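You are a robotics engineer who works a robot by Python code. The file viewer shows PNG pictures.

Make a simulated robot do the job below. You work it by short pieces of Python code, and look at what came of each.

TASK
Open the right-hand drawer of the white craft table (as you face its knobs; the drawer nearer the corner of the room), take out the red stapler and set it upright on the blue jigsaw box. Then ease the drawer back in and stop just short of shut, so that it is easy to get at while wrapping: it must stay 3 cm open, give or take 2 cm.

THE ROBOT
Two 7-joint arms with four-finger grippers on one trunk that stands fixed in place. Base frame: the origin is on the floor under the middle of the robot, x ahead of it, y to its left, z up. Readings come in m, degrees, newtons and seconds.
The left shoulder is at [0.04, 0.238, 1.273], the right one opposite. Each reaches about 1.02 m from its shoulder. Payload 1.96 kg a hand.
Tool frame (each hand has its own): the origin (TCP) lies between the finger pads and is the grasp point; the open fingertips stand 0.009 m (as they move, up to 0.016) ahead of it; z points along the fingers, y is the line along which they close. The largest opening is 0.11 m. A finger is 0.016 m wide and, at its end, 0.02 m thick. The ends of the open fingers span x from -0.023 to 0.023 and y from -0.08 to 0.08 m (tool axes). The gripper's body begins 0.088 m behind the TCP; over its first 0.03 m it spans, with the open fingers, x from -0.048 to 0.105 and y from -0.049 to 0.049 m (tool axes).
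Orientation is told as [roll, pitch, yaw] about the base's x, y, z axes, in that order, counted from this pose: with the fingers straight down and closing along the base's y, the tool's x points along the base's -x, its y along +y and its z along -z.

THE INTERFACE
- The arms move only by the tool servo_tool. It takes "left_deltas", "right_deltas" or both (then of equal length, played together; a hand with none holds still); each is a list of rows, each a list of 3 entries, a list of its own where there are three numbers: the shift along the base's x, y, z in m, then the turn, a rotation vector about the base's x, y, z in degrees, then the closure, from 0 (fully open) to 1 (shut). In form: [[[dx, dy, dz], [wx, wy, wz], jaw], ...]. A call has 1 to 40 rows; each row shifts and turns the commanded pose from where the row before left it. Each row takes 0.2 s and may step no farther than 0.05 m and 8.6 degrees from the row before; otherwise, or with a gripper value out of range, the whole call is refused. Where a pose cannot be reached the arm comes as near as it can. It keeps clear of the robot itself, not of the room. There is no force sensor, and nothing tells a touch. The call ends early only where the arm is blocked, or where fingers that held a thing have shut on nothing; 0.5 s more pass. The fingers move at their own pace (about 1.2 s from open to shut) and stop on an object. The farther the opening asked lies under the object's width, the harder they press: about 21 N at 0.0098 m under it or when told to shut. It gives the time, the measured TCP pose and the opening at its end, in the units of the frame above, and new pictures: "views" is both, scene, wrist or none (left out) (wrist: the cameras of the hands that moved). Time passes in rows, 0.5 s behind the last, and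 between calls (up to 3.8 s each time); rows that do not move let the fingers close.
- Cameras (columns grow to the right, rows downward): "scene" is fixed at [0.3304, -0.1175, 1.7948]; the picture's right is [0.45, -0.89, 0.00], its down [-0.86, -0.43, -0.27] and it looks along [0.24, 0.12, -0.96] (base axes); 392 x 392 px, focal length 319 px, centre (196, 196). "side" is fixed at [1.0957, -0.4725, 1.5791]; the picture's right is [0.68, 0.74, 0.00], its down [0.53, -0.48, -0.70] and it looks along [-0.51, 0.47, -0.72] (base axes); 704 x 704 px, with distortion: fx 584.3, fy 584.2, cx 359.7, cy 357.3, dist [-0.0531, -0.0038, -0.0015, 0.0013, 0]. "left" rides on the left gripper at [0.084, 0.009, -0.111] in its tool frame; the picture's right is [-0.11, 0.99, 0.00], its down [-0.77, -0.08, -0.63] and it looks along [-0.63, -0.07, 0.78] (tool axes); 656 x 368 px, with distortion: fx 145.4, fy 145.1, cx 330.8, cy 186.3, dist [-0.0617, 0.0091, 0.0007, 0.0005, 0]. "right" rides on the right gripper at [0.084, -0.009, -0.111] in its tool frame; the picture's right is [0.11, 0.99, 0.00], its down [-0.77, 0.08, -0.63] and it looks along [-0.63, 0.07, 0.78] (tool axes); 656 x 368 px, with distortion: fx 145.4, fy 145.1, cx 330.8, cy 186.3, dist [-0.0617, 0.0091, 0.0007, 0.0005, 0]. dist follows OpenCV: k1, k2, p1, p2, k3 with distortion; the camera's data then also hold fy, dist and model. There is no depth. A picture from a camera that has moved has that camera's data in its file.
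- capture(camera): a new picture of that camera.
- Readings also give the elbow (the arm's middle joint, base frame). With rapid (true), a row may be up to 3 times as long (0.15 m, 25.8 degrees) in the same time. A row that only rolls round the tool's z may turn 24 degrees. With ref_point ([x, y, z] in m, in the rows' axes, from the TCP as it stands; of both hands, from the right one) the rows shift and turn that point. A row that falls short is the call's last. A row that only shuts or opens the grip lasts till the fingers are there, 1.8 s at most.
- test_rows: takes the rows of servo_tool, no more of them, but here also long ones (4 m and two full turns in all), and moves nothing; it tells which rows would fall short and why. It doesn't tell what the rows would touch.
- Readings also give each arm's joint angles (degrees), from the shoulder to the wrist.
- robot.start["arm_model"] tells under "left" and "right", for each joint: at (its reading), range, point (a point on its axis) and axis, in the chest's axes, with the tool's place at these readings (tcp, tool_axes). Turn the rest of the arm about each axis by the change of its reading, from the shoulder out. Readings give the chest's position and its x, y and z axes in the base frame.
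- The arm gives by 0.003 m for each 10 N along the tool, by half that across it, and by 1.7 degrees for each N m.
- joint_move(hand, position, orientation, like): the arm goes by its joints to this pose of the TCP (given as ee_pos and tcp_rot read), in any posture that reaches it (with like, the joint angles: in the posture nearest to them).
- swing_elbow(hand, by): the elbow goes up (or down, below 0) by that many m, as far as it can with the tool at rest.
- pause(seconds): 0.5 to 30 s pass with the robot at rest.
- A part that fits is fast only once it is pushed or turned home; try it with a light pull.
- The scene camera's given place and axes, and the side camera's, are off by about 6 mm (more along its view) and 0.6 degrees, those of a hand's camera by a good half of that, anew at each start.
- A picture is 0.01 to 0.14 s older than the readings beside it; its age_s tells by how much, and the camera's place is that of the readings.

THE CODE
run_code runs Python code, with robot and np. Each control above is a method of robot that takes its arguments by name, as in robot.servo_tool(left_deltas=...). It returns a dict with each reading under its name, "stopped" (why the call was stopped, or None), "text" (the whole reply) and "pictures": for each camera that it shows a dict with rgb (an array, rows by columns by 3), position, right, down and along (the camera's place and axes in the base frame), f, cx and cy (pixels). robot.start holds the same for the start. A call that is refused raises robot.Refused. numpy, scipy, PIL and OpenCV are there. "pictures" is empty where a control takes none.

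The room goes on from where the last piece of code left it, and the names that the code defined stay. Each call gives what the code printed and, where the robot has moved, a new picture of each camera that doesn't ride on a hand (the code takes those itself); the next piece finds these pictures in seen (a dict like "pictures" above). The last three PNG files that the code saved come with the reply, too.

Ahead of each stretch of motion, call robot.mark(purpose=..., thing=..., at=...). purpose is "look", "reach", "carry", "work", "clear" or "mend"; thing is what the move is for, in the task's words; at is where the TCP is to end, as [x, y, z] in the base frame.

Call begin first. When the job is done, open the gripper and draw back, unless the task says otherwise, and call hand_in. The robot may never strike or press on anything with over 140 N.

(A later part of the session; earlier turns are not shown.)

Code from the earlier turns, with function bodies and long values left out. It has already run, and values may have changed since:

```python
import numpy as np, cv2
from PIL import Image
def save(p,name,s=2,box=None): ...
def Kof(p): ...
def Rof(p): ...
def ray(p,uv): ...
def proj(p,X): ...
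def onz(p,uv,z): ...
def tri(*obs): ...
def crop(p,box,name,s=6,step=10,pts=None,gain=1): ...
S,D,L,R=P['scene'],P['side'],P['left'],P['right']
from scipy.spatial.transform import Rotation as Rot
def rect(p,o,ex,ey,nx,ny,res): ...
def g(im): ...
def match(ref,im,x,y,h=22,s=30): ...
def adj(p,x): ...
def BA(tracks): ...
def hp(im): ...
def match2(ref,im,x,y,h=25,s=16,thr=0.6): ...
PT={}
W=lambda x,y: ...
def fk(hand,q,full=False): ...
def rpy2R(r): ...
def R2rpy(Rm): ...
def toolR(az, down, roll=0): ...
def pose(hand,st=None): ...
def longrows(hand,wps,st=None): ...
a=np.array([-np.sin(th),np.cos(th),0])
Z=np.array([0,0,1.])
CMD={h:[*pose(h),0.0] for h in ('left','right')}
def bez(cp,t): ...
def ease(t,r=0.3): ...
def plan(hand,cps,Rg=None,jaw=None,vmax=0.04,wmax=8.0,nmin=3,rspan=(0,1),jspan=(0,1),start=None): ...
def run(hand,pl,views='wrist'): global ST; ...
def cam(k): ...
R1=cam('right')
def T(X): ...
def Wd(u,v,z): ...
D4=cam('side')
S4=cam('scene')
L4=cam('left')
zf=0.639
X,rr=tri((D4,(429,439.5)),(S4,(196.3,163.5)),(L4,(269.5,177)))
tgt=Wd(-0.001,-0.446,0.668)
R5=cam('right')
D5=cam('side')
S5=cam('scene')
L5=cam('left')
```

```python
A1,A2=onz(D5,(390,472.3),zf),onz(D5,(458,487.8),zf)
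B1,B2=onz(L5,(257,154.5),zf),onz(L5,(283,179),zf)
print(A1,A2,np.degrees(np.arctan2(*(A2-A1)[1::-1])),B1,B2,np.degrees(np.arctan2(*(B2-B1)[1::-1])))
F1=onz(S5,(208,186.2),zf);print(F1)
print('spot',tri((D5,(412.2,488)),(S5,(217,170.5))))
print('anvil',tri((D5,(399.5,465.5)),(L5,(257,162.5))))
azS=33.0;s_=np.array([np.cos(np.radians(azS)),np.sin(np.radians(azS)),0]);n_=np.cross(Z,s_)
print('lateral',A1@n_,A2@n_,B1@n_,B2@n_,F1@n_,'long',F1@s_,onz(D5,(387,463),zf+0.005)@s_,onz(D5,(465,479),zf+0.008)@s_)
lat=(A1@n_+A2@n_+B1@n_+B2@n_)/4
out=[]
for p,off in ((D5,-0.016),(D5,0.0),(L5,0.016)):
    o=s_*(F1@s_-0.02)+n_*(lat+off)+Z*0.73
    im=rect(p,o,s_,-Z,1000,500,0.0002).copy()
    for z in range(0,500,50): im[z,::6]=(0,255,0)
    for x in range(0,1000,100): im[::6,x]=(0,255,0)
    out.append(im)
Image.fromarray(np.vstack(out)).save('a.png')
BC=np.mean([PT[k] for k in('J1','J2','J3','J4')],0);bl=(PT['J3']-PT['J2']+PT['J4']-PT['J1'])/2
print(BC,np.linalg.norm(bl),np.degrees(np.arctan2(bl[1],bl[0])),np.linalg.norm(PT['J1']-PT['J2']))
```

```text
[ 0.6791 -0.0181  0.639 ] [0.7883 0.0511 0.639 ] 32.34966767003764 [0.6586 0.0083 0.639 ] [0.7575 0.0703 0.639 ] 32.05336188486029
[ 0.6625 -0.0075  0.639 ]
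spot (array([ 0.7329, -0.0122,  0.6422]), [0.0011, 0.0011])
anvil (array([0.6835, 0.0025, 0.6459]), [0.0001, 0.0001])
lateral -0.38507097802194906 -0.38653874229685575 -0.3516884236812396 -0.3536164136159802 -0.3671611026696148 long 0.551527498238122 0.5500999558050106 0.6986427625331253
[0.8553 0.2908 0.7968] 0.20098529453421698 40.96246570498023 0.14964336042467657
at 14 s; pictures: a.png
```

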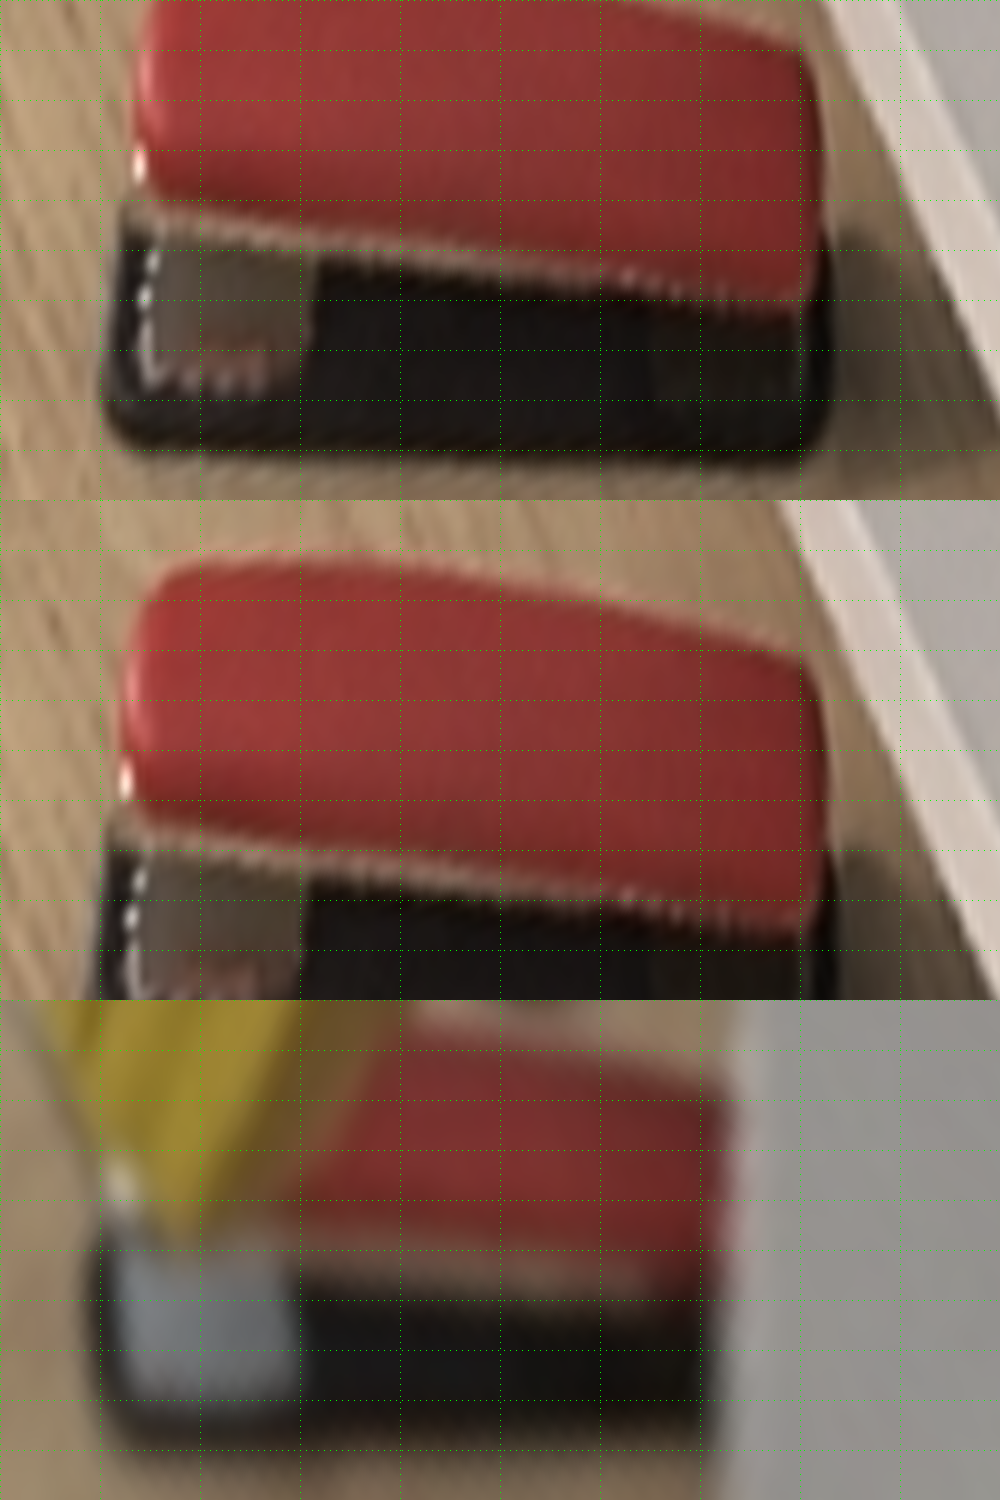

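```python
pR,RR=pose('right')
def totool(pic,p,Rm):
    q=dict(pic);q['position']=Rm.T@(pic['position']-p)
    for k in('right','down','along'): q[k]=Rm.T@pic[k]
    return q
Tc=totool(R5,pR,RR);out=[]
for pic in (R,R1,R5):
    q=dict(Tc);q['rgb']=pic['rgb']
    im=rect(q,[0.023,-0.08,-0.07],[0,1,0],[0,0,1],800,500,0.0002).copy()
    for z in range(0,500,50): im[z,::6]=(0,0,255) if z!=350 else (255,0,0)
    for x in range(0,800,50): im[::6,x]=(0,0,255) if x!=400 else (255,0,0)
    out.append(im)
Image.fromarray(np.vstack(out)).save('a.png')
azS=32.2;s_=np.array([np.cos(np.radians(azS)),np.sin(np.radians(azS)),0]);n_=np.cross(Z,s_)
lat=(A1@n_+A2@n_+B1@n_+B2@n_)/4
SC=s_*(F1@s_+0.0735)+n_*lat+Z*0.640
print(SC,T(SC),T(SC+0.0735*s_+0.017*n_))
for tilt in (15,20,25):
  for az,off in ((41,[0,0]),(30,[-0.005,0]),(25,[-0.012,0])):
    Rg=toolR(azS,90-tilt);Rp=toolR(az,90-tilt);g_=SC+0.042*Z;pl_=BC+[*off,0.042]
    r=robot.test_rows(left_deltas=longrows('left',[(g_-0.15*Rg[:,2],Rg,0.4),(g_,Rg,0.4),(g_-0.05*s_+0.05*Z,Rg,1),(g_-0.04*s_+0.2*Z,Rg,1),(pl_+0.04*Z,Rp,1),(pl_,Rp,1)]))
    sh=np.array([0.04,0.238,1.274])
    print(tilt,az,round(np.linalg.norm(g_-0.228*Rg[:,2]-sh),3),round(np.linalg.norm(pl_-0.228*Rp[:,2]-sh),3),r['text'][:200])
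```

```text
[0.7253 0.0307 0.64  ] [ 0.0646 -0.0705  0.64  ] [0.0862 0.0017 0.64  ]
15 41 0.774 0.8 left hand would fall short: row 6 (row 6: the arm is stretched; short by 0.038 m and 0.0 degrees; no clear posture reaches the last pose from here; it does with the tool turned by [-2.0, -29.0, -5.0] 
15 30 0.774 0.789 every row is in reach
15 25 0.774 0.781 every row is in reach
20 41 0.767 0.788 every row is in reach
20 30 0.767 0.775 every row is in reach
20 25 0.767 0.765 every row is in reach
25 41 0.762 0.777 every row is in reach
25 30 0.762 0.762 every row is in reach
25 25 0.762 0.752 every row is in reach
at 14 s; pictures: scene, side, a.png
```

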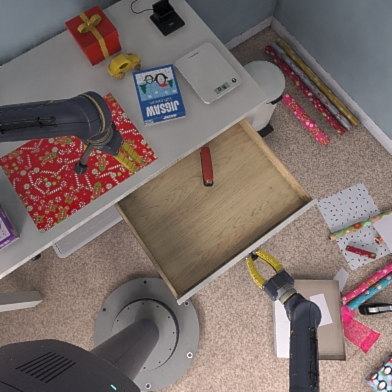

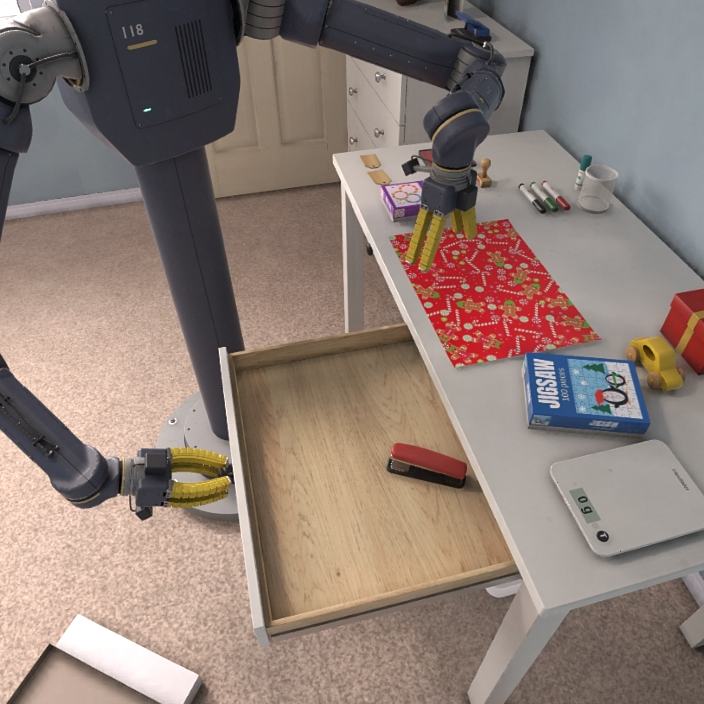

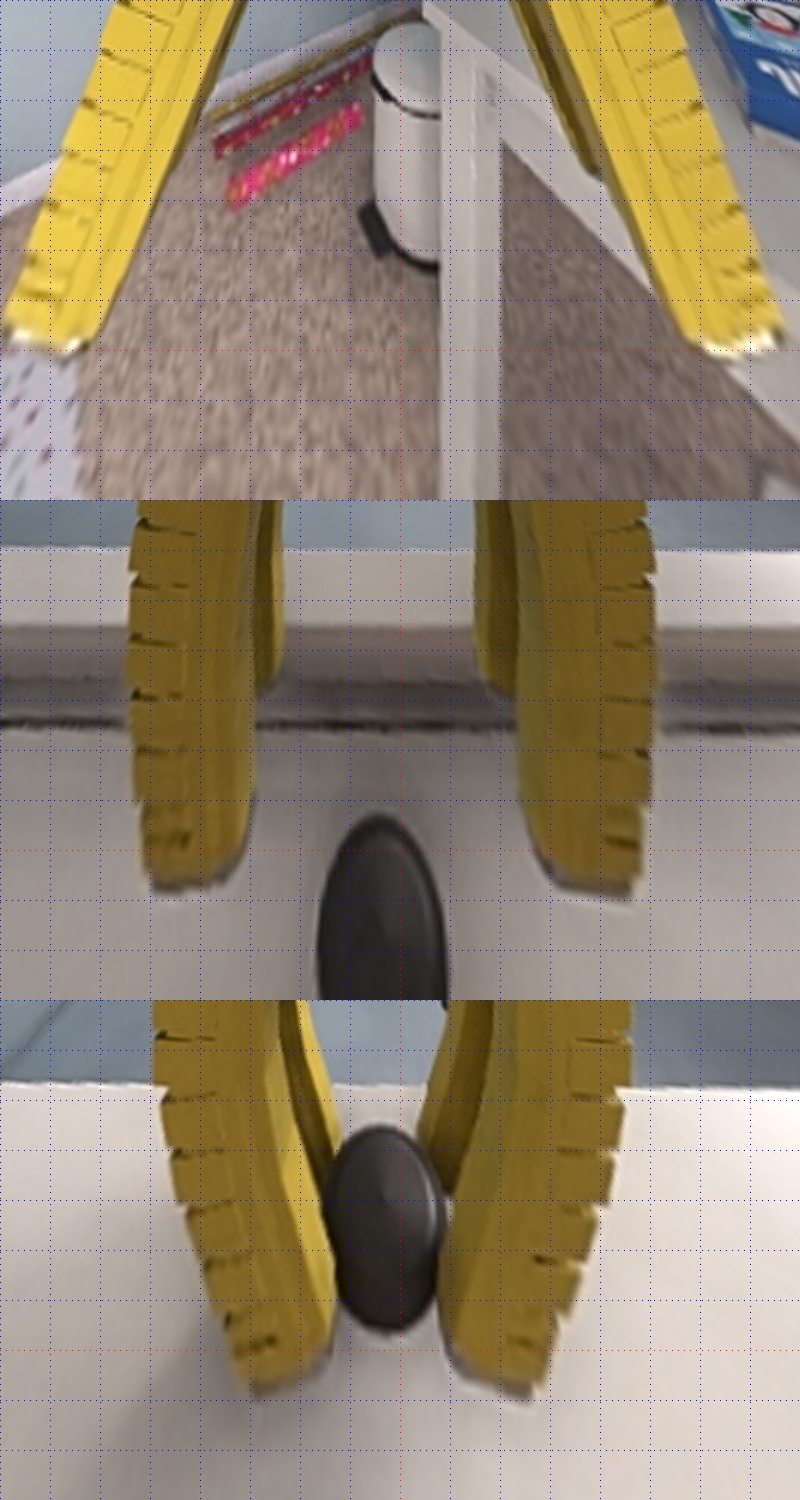

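```python
TILT=19
RG=toolR(azS,90-TILT);GS=SC+0.001*s_;GS[2]=0.678
def handpts(j):
    w=0.08-0.06*j
    return np.array([[x,y,z] for x in(-0.023,0.023) for y in(-w,w) for z in (0.016,-0.01,-0.04)]+[[x,y,z] for x in(-0.048,0.105) for y in(-0.05,0.05) for z in(-0.088,-0.12)])
def tabdist(X):
    t=T(X);dv=np.maximum(-0.0125-t[:,1],0);dz=np.maximum(np.maximum(t[:,2]-0.752,0.726-t[:,2]),0);return np.hypot(dv,dz).min()
def trace(hand,rows):
    p,Rm,j=CMD[hand];p=p.copy();o=[]
    for d,w,j in rows:
        p=p+d;Rm=Rot.from_rotvec(w,degrees=True).as_matrix()@Rm;o.append((p,Rm,j))
    return o
pl=plan('left',[GS-0.25*RG[:,2],GS-0.07*RG[:,2]],RG,0.4,rspan=(0,0.9),jspan=(0,0.7))
cl=[round(tabdist(p+handpts(j)@Rm.T),3) for p,Rm,j in trace('left',pl[0])];print(cl)
tt=robot.test_rows(left_deltas=pl[0])['text'];print(tt)
if min(cl)>0.015 and tt.startswith('every'):
    robot.mark(purpose='reach',thing='red stapler',at=list(map(float,GS)))
    r=run('left',pl)
    L6=cam('left');D6=cam('side')
    box=[SC+i*0.0735*s_+j*0.017*n_ for i in(-1,0,1) for j in(-1,1)]
    crop(L6,(230,80,430,260),'a.png',6,10,pts=proj(L6,box+[GS,pose('left')[0]]),gain=1.3)
    crop(D6,(340,300,520,510),'b.png',5,10,pts=proj(D6,[GS,pose('left')[0]]))
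```

```text
[np.float64(0.179), np.float64(0.177), np.float64(0.174), np.float64(0.167), np.float64(0.157), np.float64(0.144), np.float64(0.13), np.float64(0.115), np.float64(0.092), np.float64(0.065), np.float64(0.043), np.float64(0.031), np.float64(0.027), np.float64(0.026)]
every row is in reach
14 rows; stopped None t 17.5
 pos [0.709, 0.0202, 0.7444] cmd [0.7069 0.0191 0.7442] rot [0.1, -19.1, 32.3] [  0.  -19.   32.2] open 0.0672 q [57.5, 2.7, -78.1, 55.3, 66.3, -93.6, 116.2]
at 18 s; pictures: scene, side, a.png, b.png
```

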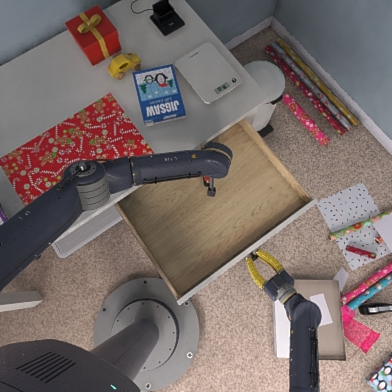

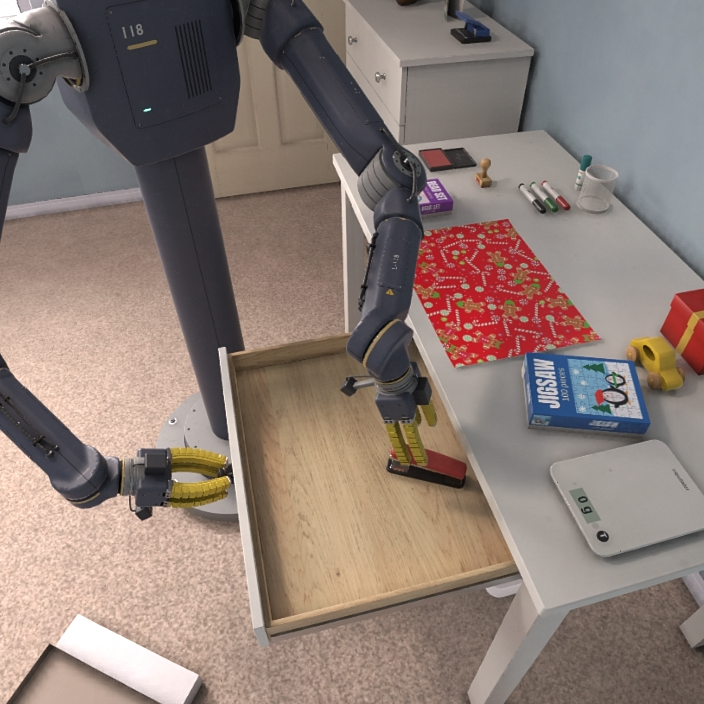

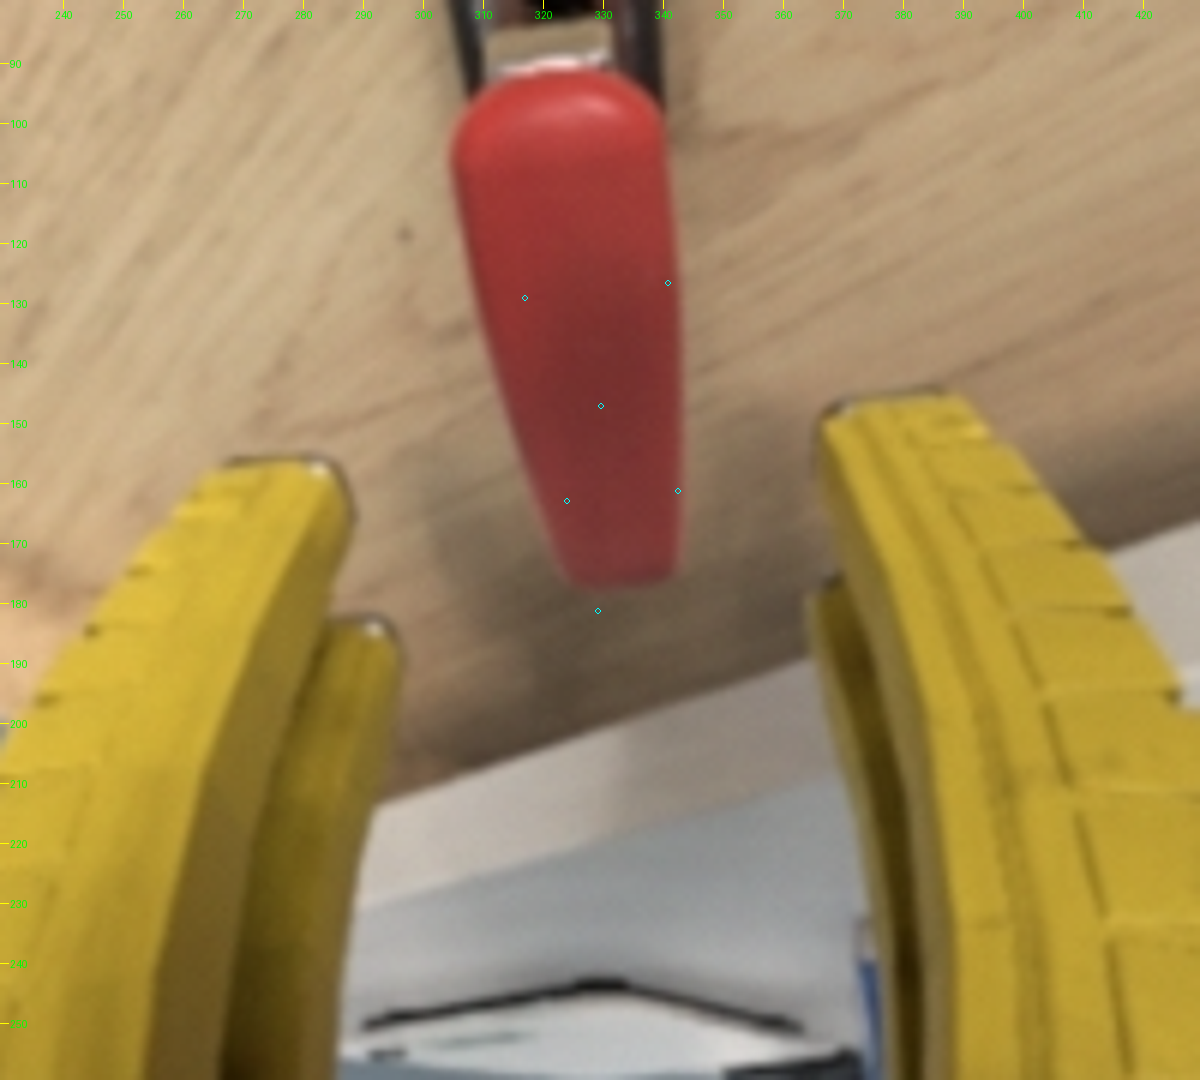

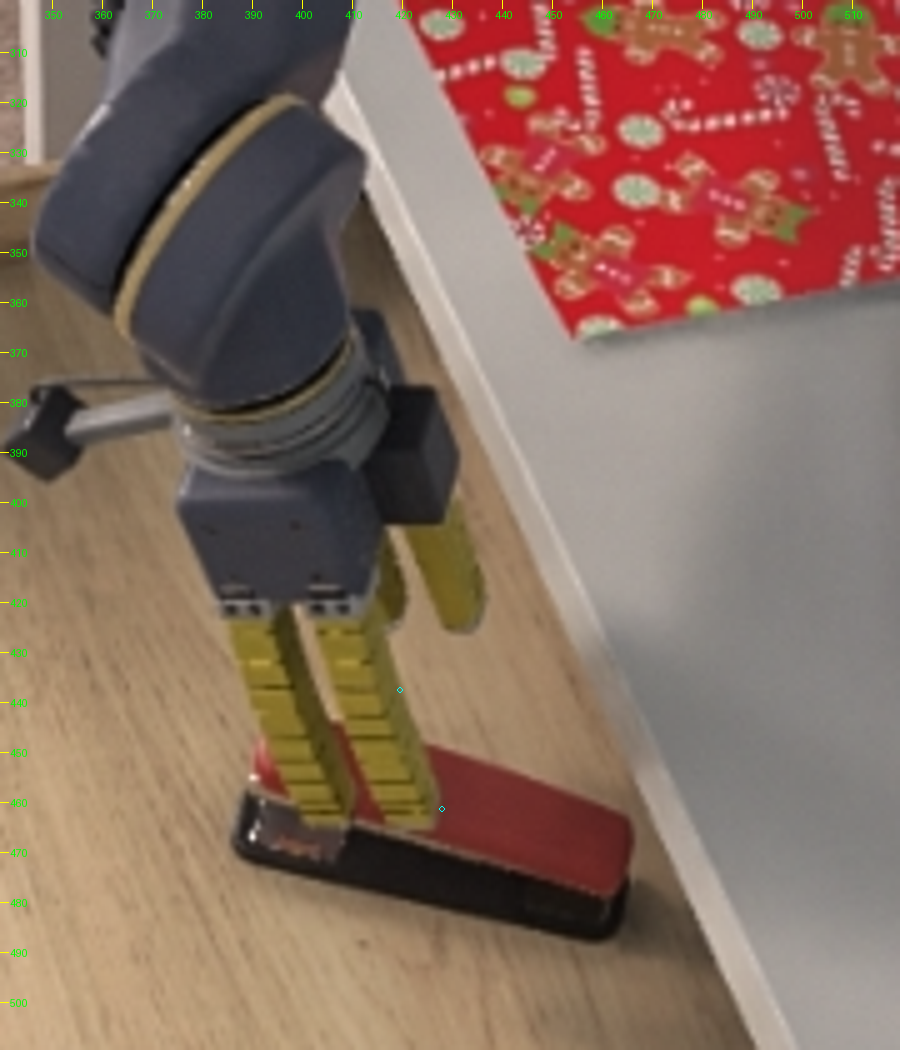

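```python
print('spot',tri((D5,(412.2,488)),(L6,(297,118.5))))
rows,end=plan('left',[GS-0.001*s_],RG,0.45,vmax=0.022)
rows.append([[0,0,0],[0,0,0],1.0]);end[2]=1.0
r=run('left',(rows,end))
L7=cam('left');D7=cam('side');pG,RGm=pose('left')
crop(L7,(230,60,430,260),'a.png',5,10,pts=proj(L7,box+[pose('left')[0]]),gain=1.3)
crop(D7,(360,380,490,505),'b.png',8,10,pts=proj(D7,box+[pose('left')[0]]),gain=1.3)
```

```text
spot (array([ 0.731 , -0.0129,  0.639 ]), [0.0011, 0.0011])
6 rows; stopped None t 19.8
 pos [0.7255, 0.031, 0.6812] cmd [0.7253 0.0307 0.678 ] rot [0.0, -19.1, 32.1] [  0.  -19.   32.2] open 0.0348 q [55.4, -3.1, -78.5, 36.4, 60.3, -77.8, 103.4]
at 20 s; pictures: scene, side, a.png, b.png
```

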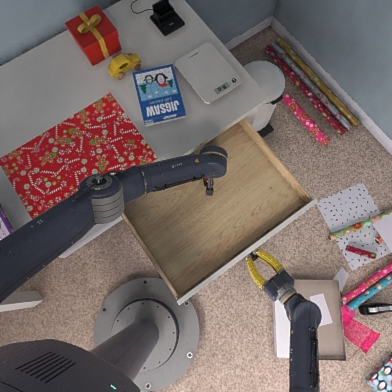

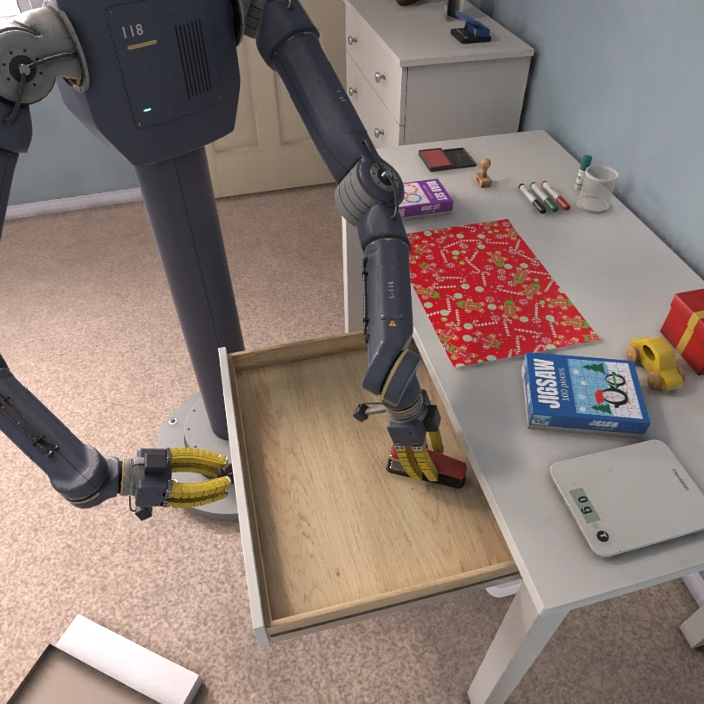

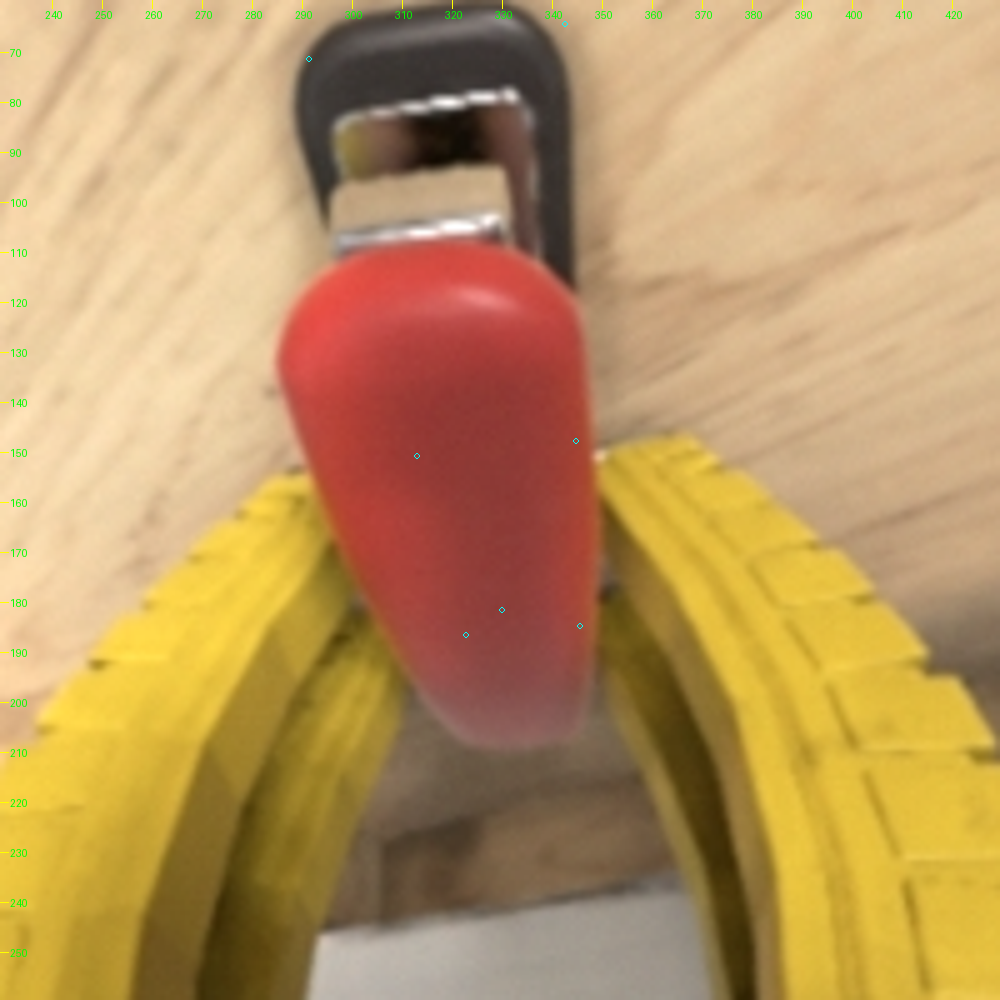

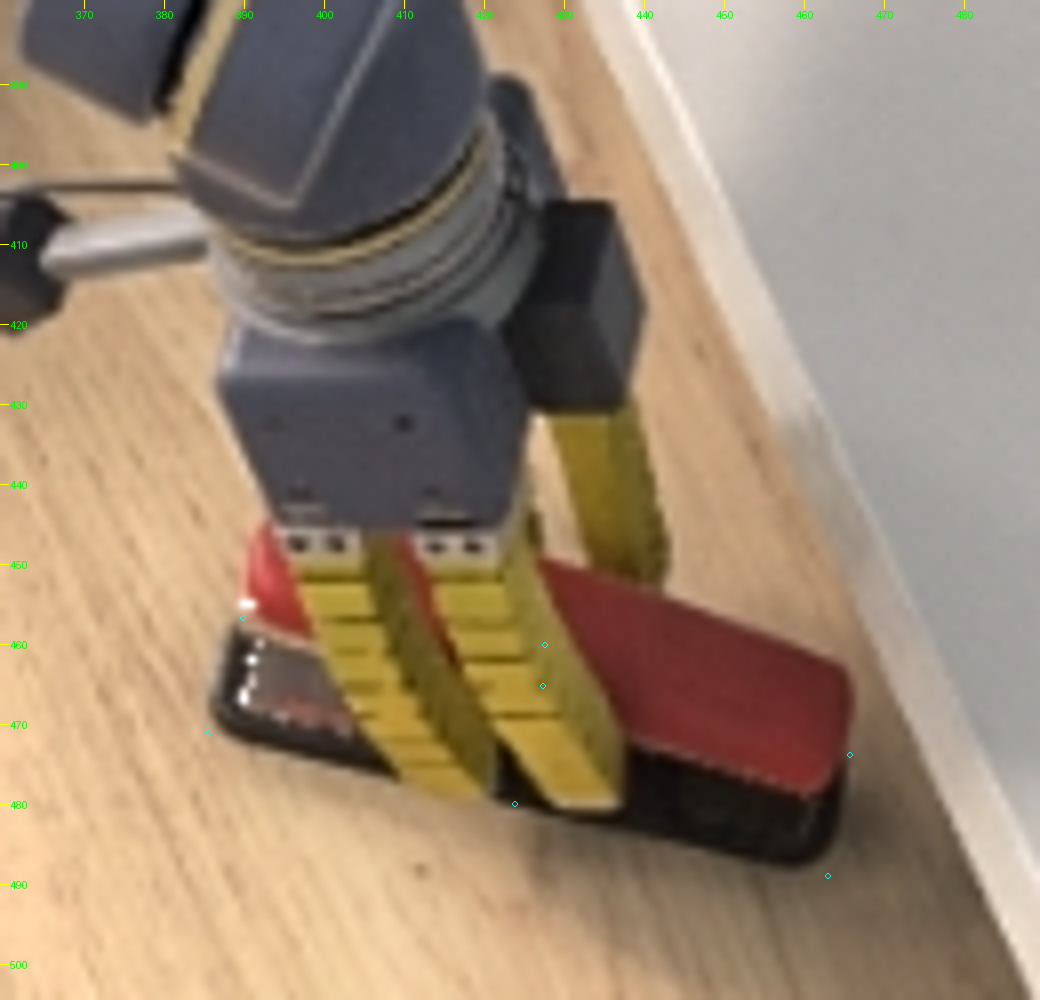

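```python
AZP=30
RP=toolR(AZP,90-TILT);PL=np.array([BC[0]-0.008,BC[1],0.797+(pG[2]-0.6395)])
sp=np.array([SC+i*0.0735*s_+j*0.018*n_+Z*k*(0.055-0.01*i) for i in np.linspace(-1,1,5) for j in(-1,1) for k in (0,0.5,1)])
spT=(sp-pG)@RGm
P0=CMD['left'][0];hov=PL+0.028*Z
pl=plan('left',[P0-0.07*a+0.06*Z,P0-0.11*a+0.29*Z,hov+0.08*Z-0.05*a,hov],RP,1.0,vmax=0.032)
bl_=bl/np.linalg.norm(bl);bs_=np.cross(Z,bl_)
def boxdist(X):
    d=X-BC;return np.sqrt(np.maximum(abs(d@bl_)-0.1,0)**2+np.maximum(abs(d@bs_)-0.075,0)**2+np.maximum(d[:,2],0)**2).min()
trc=trace('left',pl[0])
c1=np.array([tabdist(p+spT@Rm.T) for p,Rm,j in trc]);c2=np.array([boxdist(p+spT@Rm.T) for p,Rm,j in trc]);c3=np.array([tabdist(p+handpts(0.5)@Rm.T) for p,Rm,j in trc])
print(c1,c2,c3)
tt=robot.test_rows(left_deltas=pl[0]+[[[0,0,-0.032],[0,0,0],1]])['text'];print(tt)
if min(c1.min(),c2.min(),c3.min())>0.02 and tt.startswith('every'):
    robot.mark(purpose='carry',thing='red stapler onto the blue jigsaw box',at=list(map(float,PL)))
    r=run('left',pl)
    L8=cam('left');D8=cam('side');p,Rm=pose('left');boxT=(np.array(box)-pG)@RGm;bx=list(p+boxT@Rm.T)
    crop(L8,(200,20,460,260),'a.png',4,10,pts=proj(L8,bx+[p]),gain=1.1)
    crop(D8,(510,290,670,445),'b.png',7,10,pts=proj(D8,bx+[p]),gain=1.2)
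```

```text
[0.0424 0.0384 0.0301 0.019  0.0159 0.023  0.0264 0.0252 0.041  0.0645
 0.085  0.1006 0.1116 0.1186 0.1219 0.1218 0.1184 0.1124 0.1047 0.0961
 0.0876 0.0802 0.0752 0.0734] [0.1001 0.1047 0.1117 0.1201 0.1286 0.1357 0.1389 0.1357 0.1248 0.1088
 0.0931 0.0802 0.0732 0.0738 0.0771 0.077  0.0736 0.0676 0.0599 0.0513
 0.0428 0.0355 0.0304 0.0286] [0.0274 0.032  0.0348 0.0391 0.0416 0.047  0.0519 0.0641 0.0811 0.0998
 0.1085 0.1194 0.1303 0.1373 0.1406 0.1405 0.1371 0.1311 0.1234 0.1148
 0.1063 0.0989 0.0939 0.0921]
every row is in reach
at 20 s; pictures: scene, side
```

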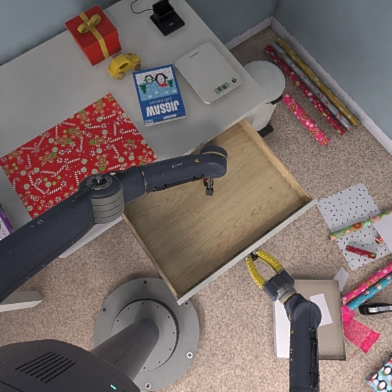

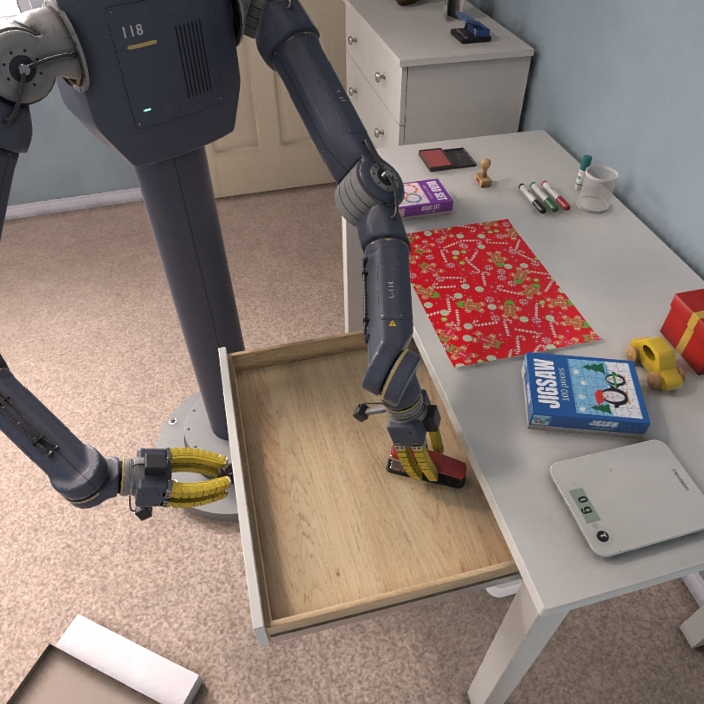

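```python
pl=plan('left',[P0+0.025*Z-0.01*a,P0-0.13*a+0.0*Z,P0-0.11*a+0.20*Z,P0-0.04*a+0.24*Z,hov+0.05*Z-0.05*a,hov],RP,1.0,vmax=0.034)
trc=trace('left',pl[0])
c1=np.array([tabdist(p+spT@Rm.T) for p,Rm,j in trc]);c2=np.array([boxdist(p+spT@Rm.T) for p,Rm,j in trc]);c3=np.array([tabdist(p+handpts(0.5)@Rm.T) for p,Rm,j in trc])
print(np.c_[T(np.array([p for p,_,_ in trc])),c1,c2,c3])
tt=robot.test_rows(left_deltas=pl[0]+[[[0,0,-0.032],[0,0,0],1]])['text'];print(tt)
if min(c1.min(),c2.min(),c3.min())>0.02 and tt.startswith('every'):
    robot.mark(purpose='carry',thing='red stapler onto the blue jigsaw box',at=list(map(float,PL)))
    r=run('left',pl)
    L8=cam('left');D8=cam('side');p,Rm=pose('left');boxT=(np.array(box)-pG)@RGm;bx=list(p+boxT@Rm.T)
    crop(L8,(230,60,430,260),'a.png',5,10,pts=proj(L8,bx+[p]),gain=1.1)
    crop(D8,(510,290,670,445),'b.png',7,10,pts=proj(D8,bx+[p]),gain=1.2)
```

```text
[[ 0.0646 -0.0718  0.6801  0.0417  0.0997  0.027 ]
 [ 0.0646 -0.0776  0.6845  0.0378  0.1055  0.0327]
 [ 0.0646 -0.0885  0.6901  0.0325  0.1164  0.0399]
 [ 0.0646 -0.1034  0.6985  0.0302  0.1312  0.0511]
 [ 0.0646 -0.1201  0.7128  0.0365  0.1479  0.0628]
 [ 0.0645 -0.1343  0.7355  0.0495  0.1622  0.0735]
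 [ 0.0642 -0.1402  0.7665  0.0555  0.168   0.0796]
 [ 0.0636 -0.1335  0.7994  0.0492  0.1614  0.0827]
 [ 0.0628 -0.1161  0.8281  0.0469  0.1441  0.0878]
 [ 0.0618 -0.0914  0.851   0.0581  0.1203  0.0963]
 [ 0.0606 -0.0625  0.8683  0.075   0.0957  0.1014]
 [ 0.0593 -0.0312  0.8807  0.0874  0.0735  0.1064]
 [ 0.0579  0.0015  0.8892  0.0958  0.0585  0.1146]
 [ 0.0565  0.0348  0.8943  0.101   0.0562  0.1197]
 [ 0.055   0.0684  0.8966  0.1032  0.0585  0.122 ]
 [ 0.0536  0.1022  0.8963  0.1029  0.0582  0.1216]
 [ 0.0522  0.1338  0.8936  0.1003  0.0555  0.119 ]
 [ 0.0511  0.1603  0.8894  0.096   0.0513  0.1147]
 [ 0.0503  0.1817  0.8841  0.0907  0.046   0.1094]
 [ 0.0498  0.1978  0.8783  0.0849  0.0402  0.1037]
 [ 0.0495  0.2087  0.8727  0.0793  0.0346  0.0981]
 [ 0.0494  0.2146  0.8684  0.075   0.0303  0.0937]
 [ 0.0494  0.2164  0.8667  0.0734  0.0286  0.0921]]
every row is in reach
23 rows; stopped None t 24.7
 pos [0.8482, 0.2921, 0.8663] cmd [0.8473 0.2908 0.8667] rot [-0.3, -19.1, 29.9] [  0. -19.  30.] open 0.0336 q [68.6, 15.8, -63.9, 36.9, 72.6, -85.8, 75.2]
at 25 s; pictures: scene, side, a.png, b.png
```

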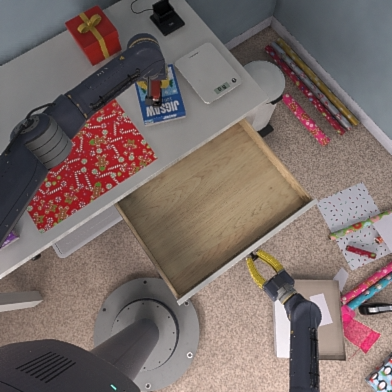

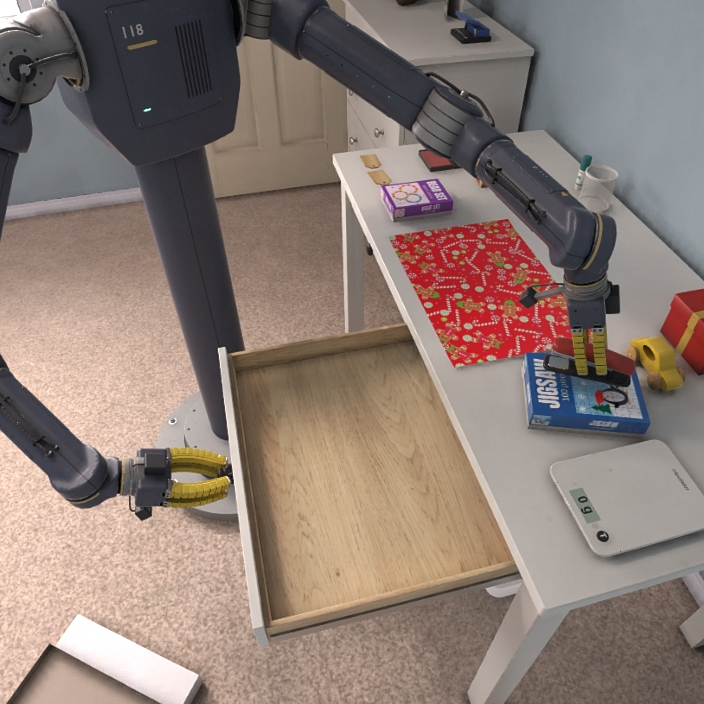

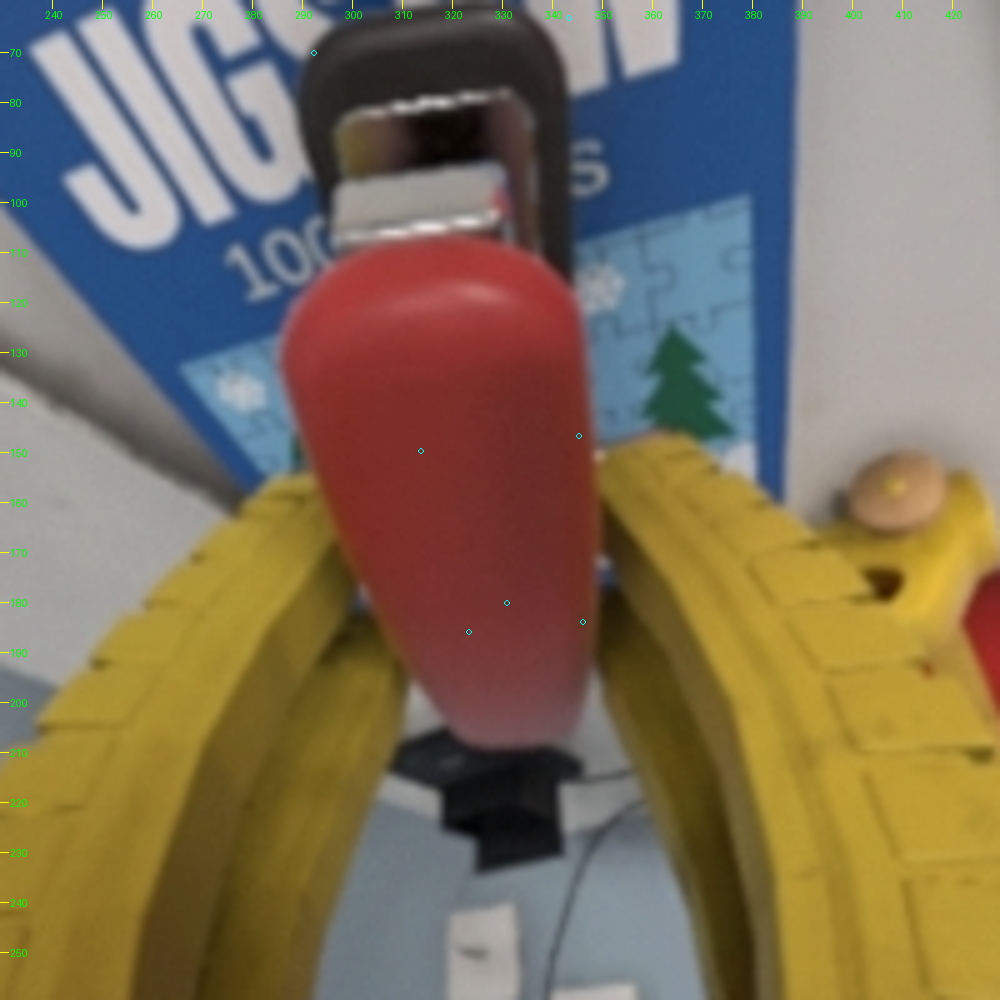

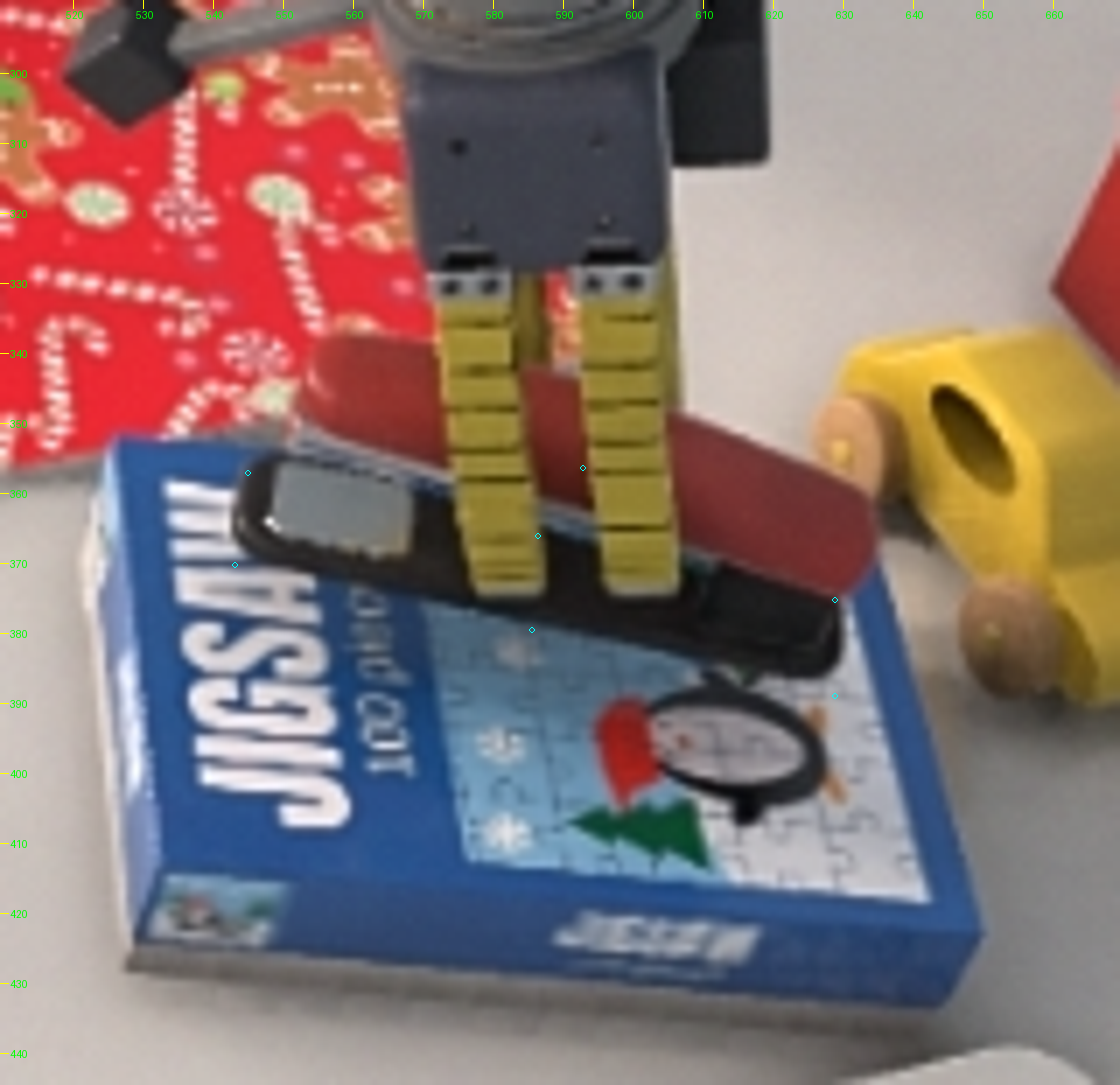

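```python
zz=[tri((L8,u),(D8,v)) for u,v in [((265.5,133),(576,412)),((277.5,137.5),(581.5,408.3)),((349,116.5),(583.5,382.5))]];print(zz)
zb=np.mean([x[0][2] for x in zz]);print(zb)
if abs(zb-0.797)<0.004:
    tgt=PL.copy();tgt[2]=(zb+0.797)/2+(pG[2]-0.6395)-0.002
    r=run('left',plan('left',[tgt],vmax=0.01))
    L9=cam('left');D9=cam('side');p,Rm=pose('left');bx=list(p+boxT@Rm.T)
    crop(L9,(230,40,430,240),'a.png',5,10,pts=proj(L9,bx+[p]),gain=1.1)
    crop(D9,(510,290,670,445),'b.png',7,10,pts=proj(D9,bx+[p]),gain=1.2)
```

```text
[(array([0.8784, 0.2244, 0.7983]), [0.0013, 0.0013]), (array([0.8802, 0.2385, 0.7981]), [0.0014, 0.0014]), (array([0.8393, 0.3188, 0.7686]), [0.0038, 0.0038])]
0.7883455148491064
at 25 s; pictures: none, as the robot has not moved
```

```python
tgt=PL.copy();tgt[2]=0.7975+(pG[2]-0.6395)-0.002
r=run('left',plan('left',[tgt],vmax=0.01))
L9=cam('left');D9=cam('side');p,Rm=pose('left');bx=list(p+boxT@Rm.T)
crop(L9,(230,40,430,240),'a.png',5,10,pts=proj(L9,bx+[p]),gain=1.1)
crop(D9,(510,290,670,445),'b.png',7,10,pts=proj(D9,bx+[p]),gain=1.2)
```

```text
5 rows; stopped None t 26.1
 pos [0.8473, 0.2898, 0.8384] cmd [0.8473 0.2908 0.8372] rot [-0.3, -19.1, 29.8] [  0. -19.  30.] open 0.034 q [67.5, 13.7, -64.1, 31.8, 70.5, -81.0, 71.8]
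at 26 s; pictures: scene, side, a.png, b.png
```

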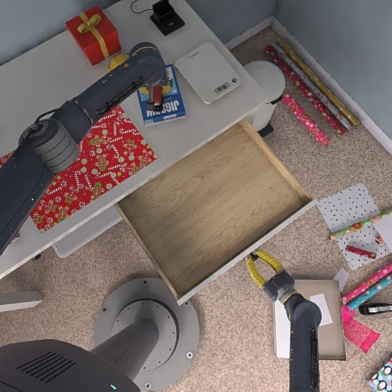

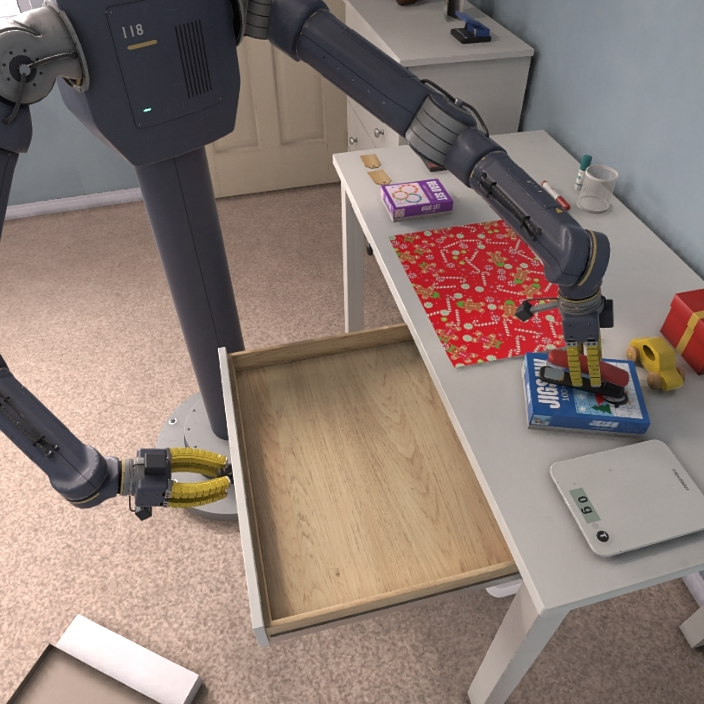

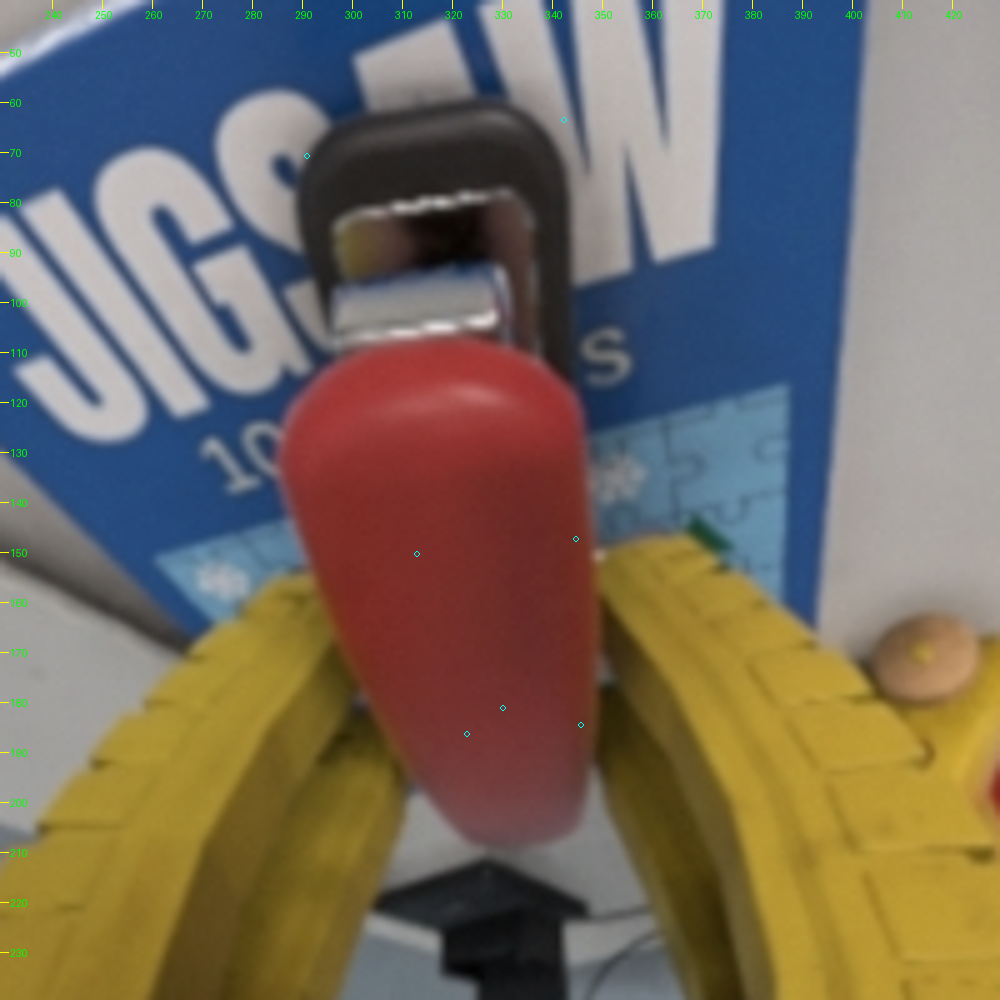

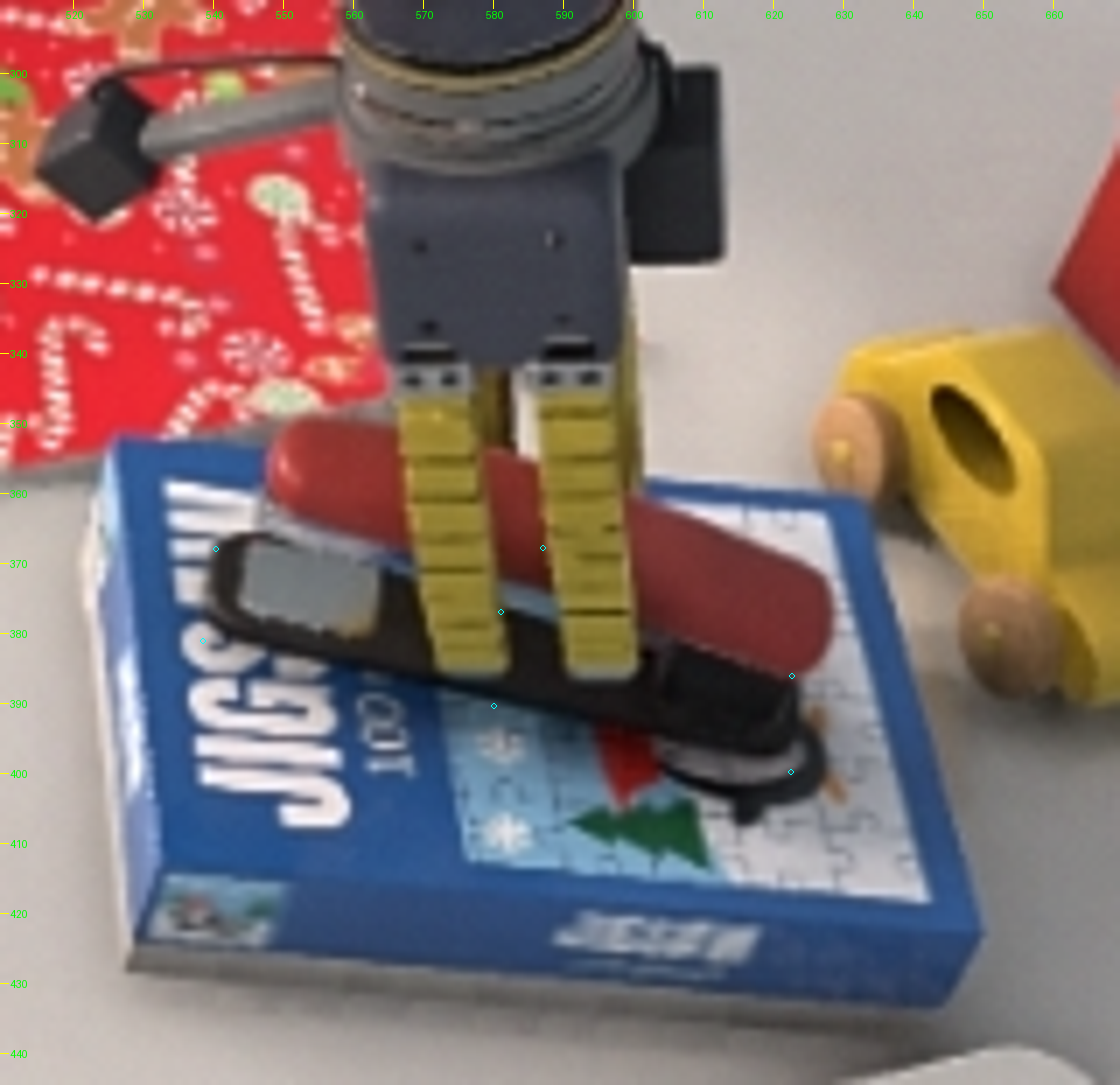

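```python
P0=CMD['left'][0];endp=np.array([0.72,0.255,0.965])
robot.mark(purpose='clear',thing='red stapler',at=list(map(float,endp)))
rows,end=plan('left',[P0-0.115*RP[:,2],endp],RP,0.0,vmax=0.035,start=[P0,RP,0.33],jspan=(0,0.7))
rows=[[[0,0,0],[0,0,0],0.33]]+rows
r=run('left',(rows,end))
L10=cam('left');D10=cam('side');S10=cam('scene')
crop(D10,(510,320,670,445),'a.png',7,10,gain=1.2)
crop(L10,(230,80,430,260),'b.png',5,10)
R10=cam('right');crop(R10,(230,80,430,280),'c.png',4,10,pts=proj(R10,[pose('right')[0]]),gain=1.3)
print(T(pose('right')[0]),r['right_opening'],T(CMD['right'][0]))
```

```text
9 rows; stopped None t 29.0
 pos [0.7192, 0.2549, 0.9679] cmd [0.72  0.255 0.965] rot [0.0, -19.0, 29.7] [  0. -19.  30.] open 0.1099 q [68.9, 33.0, -68.4, 86.3, 91.2, -115.3, 114.7]
[-0.0031 -0.4438  0.6683] 0.0223 [-0.001 -0.446  0.668]
at 29 s; pictures: scene, side, a.png, b.png, c.png
```

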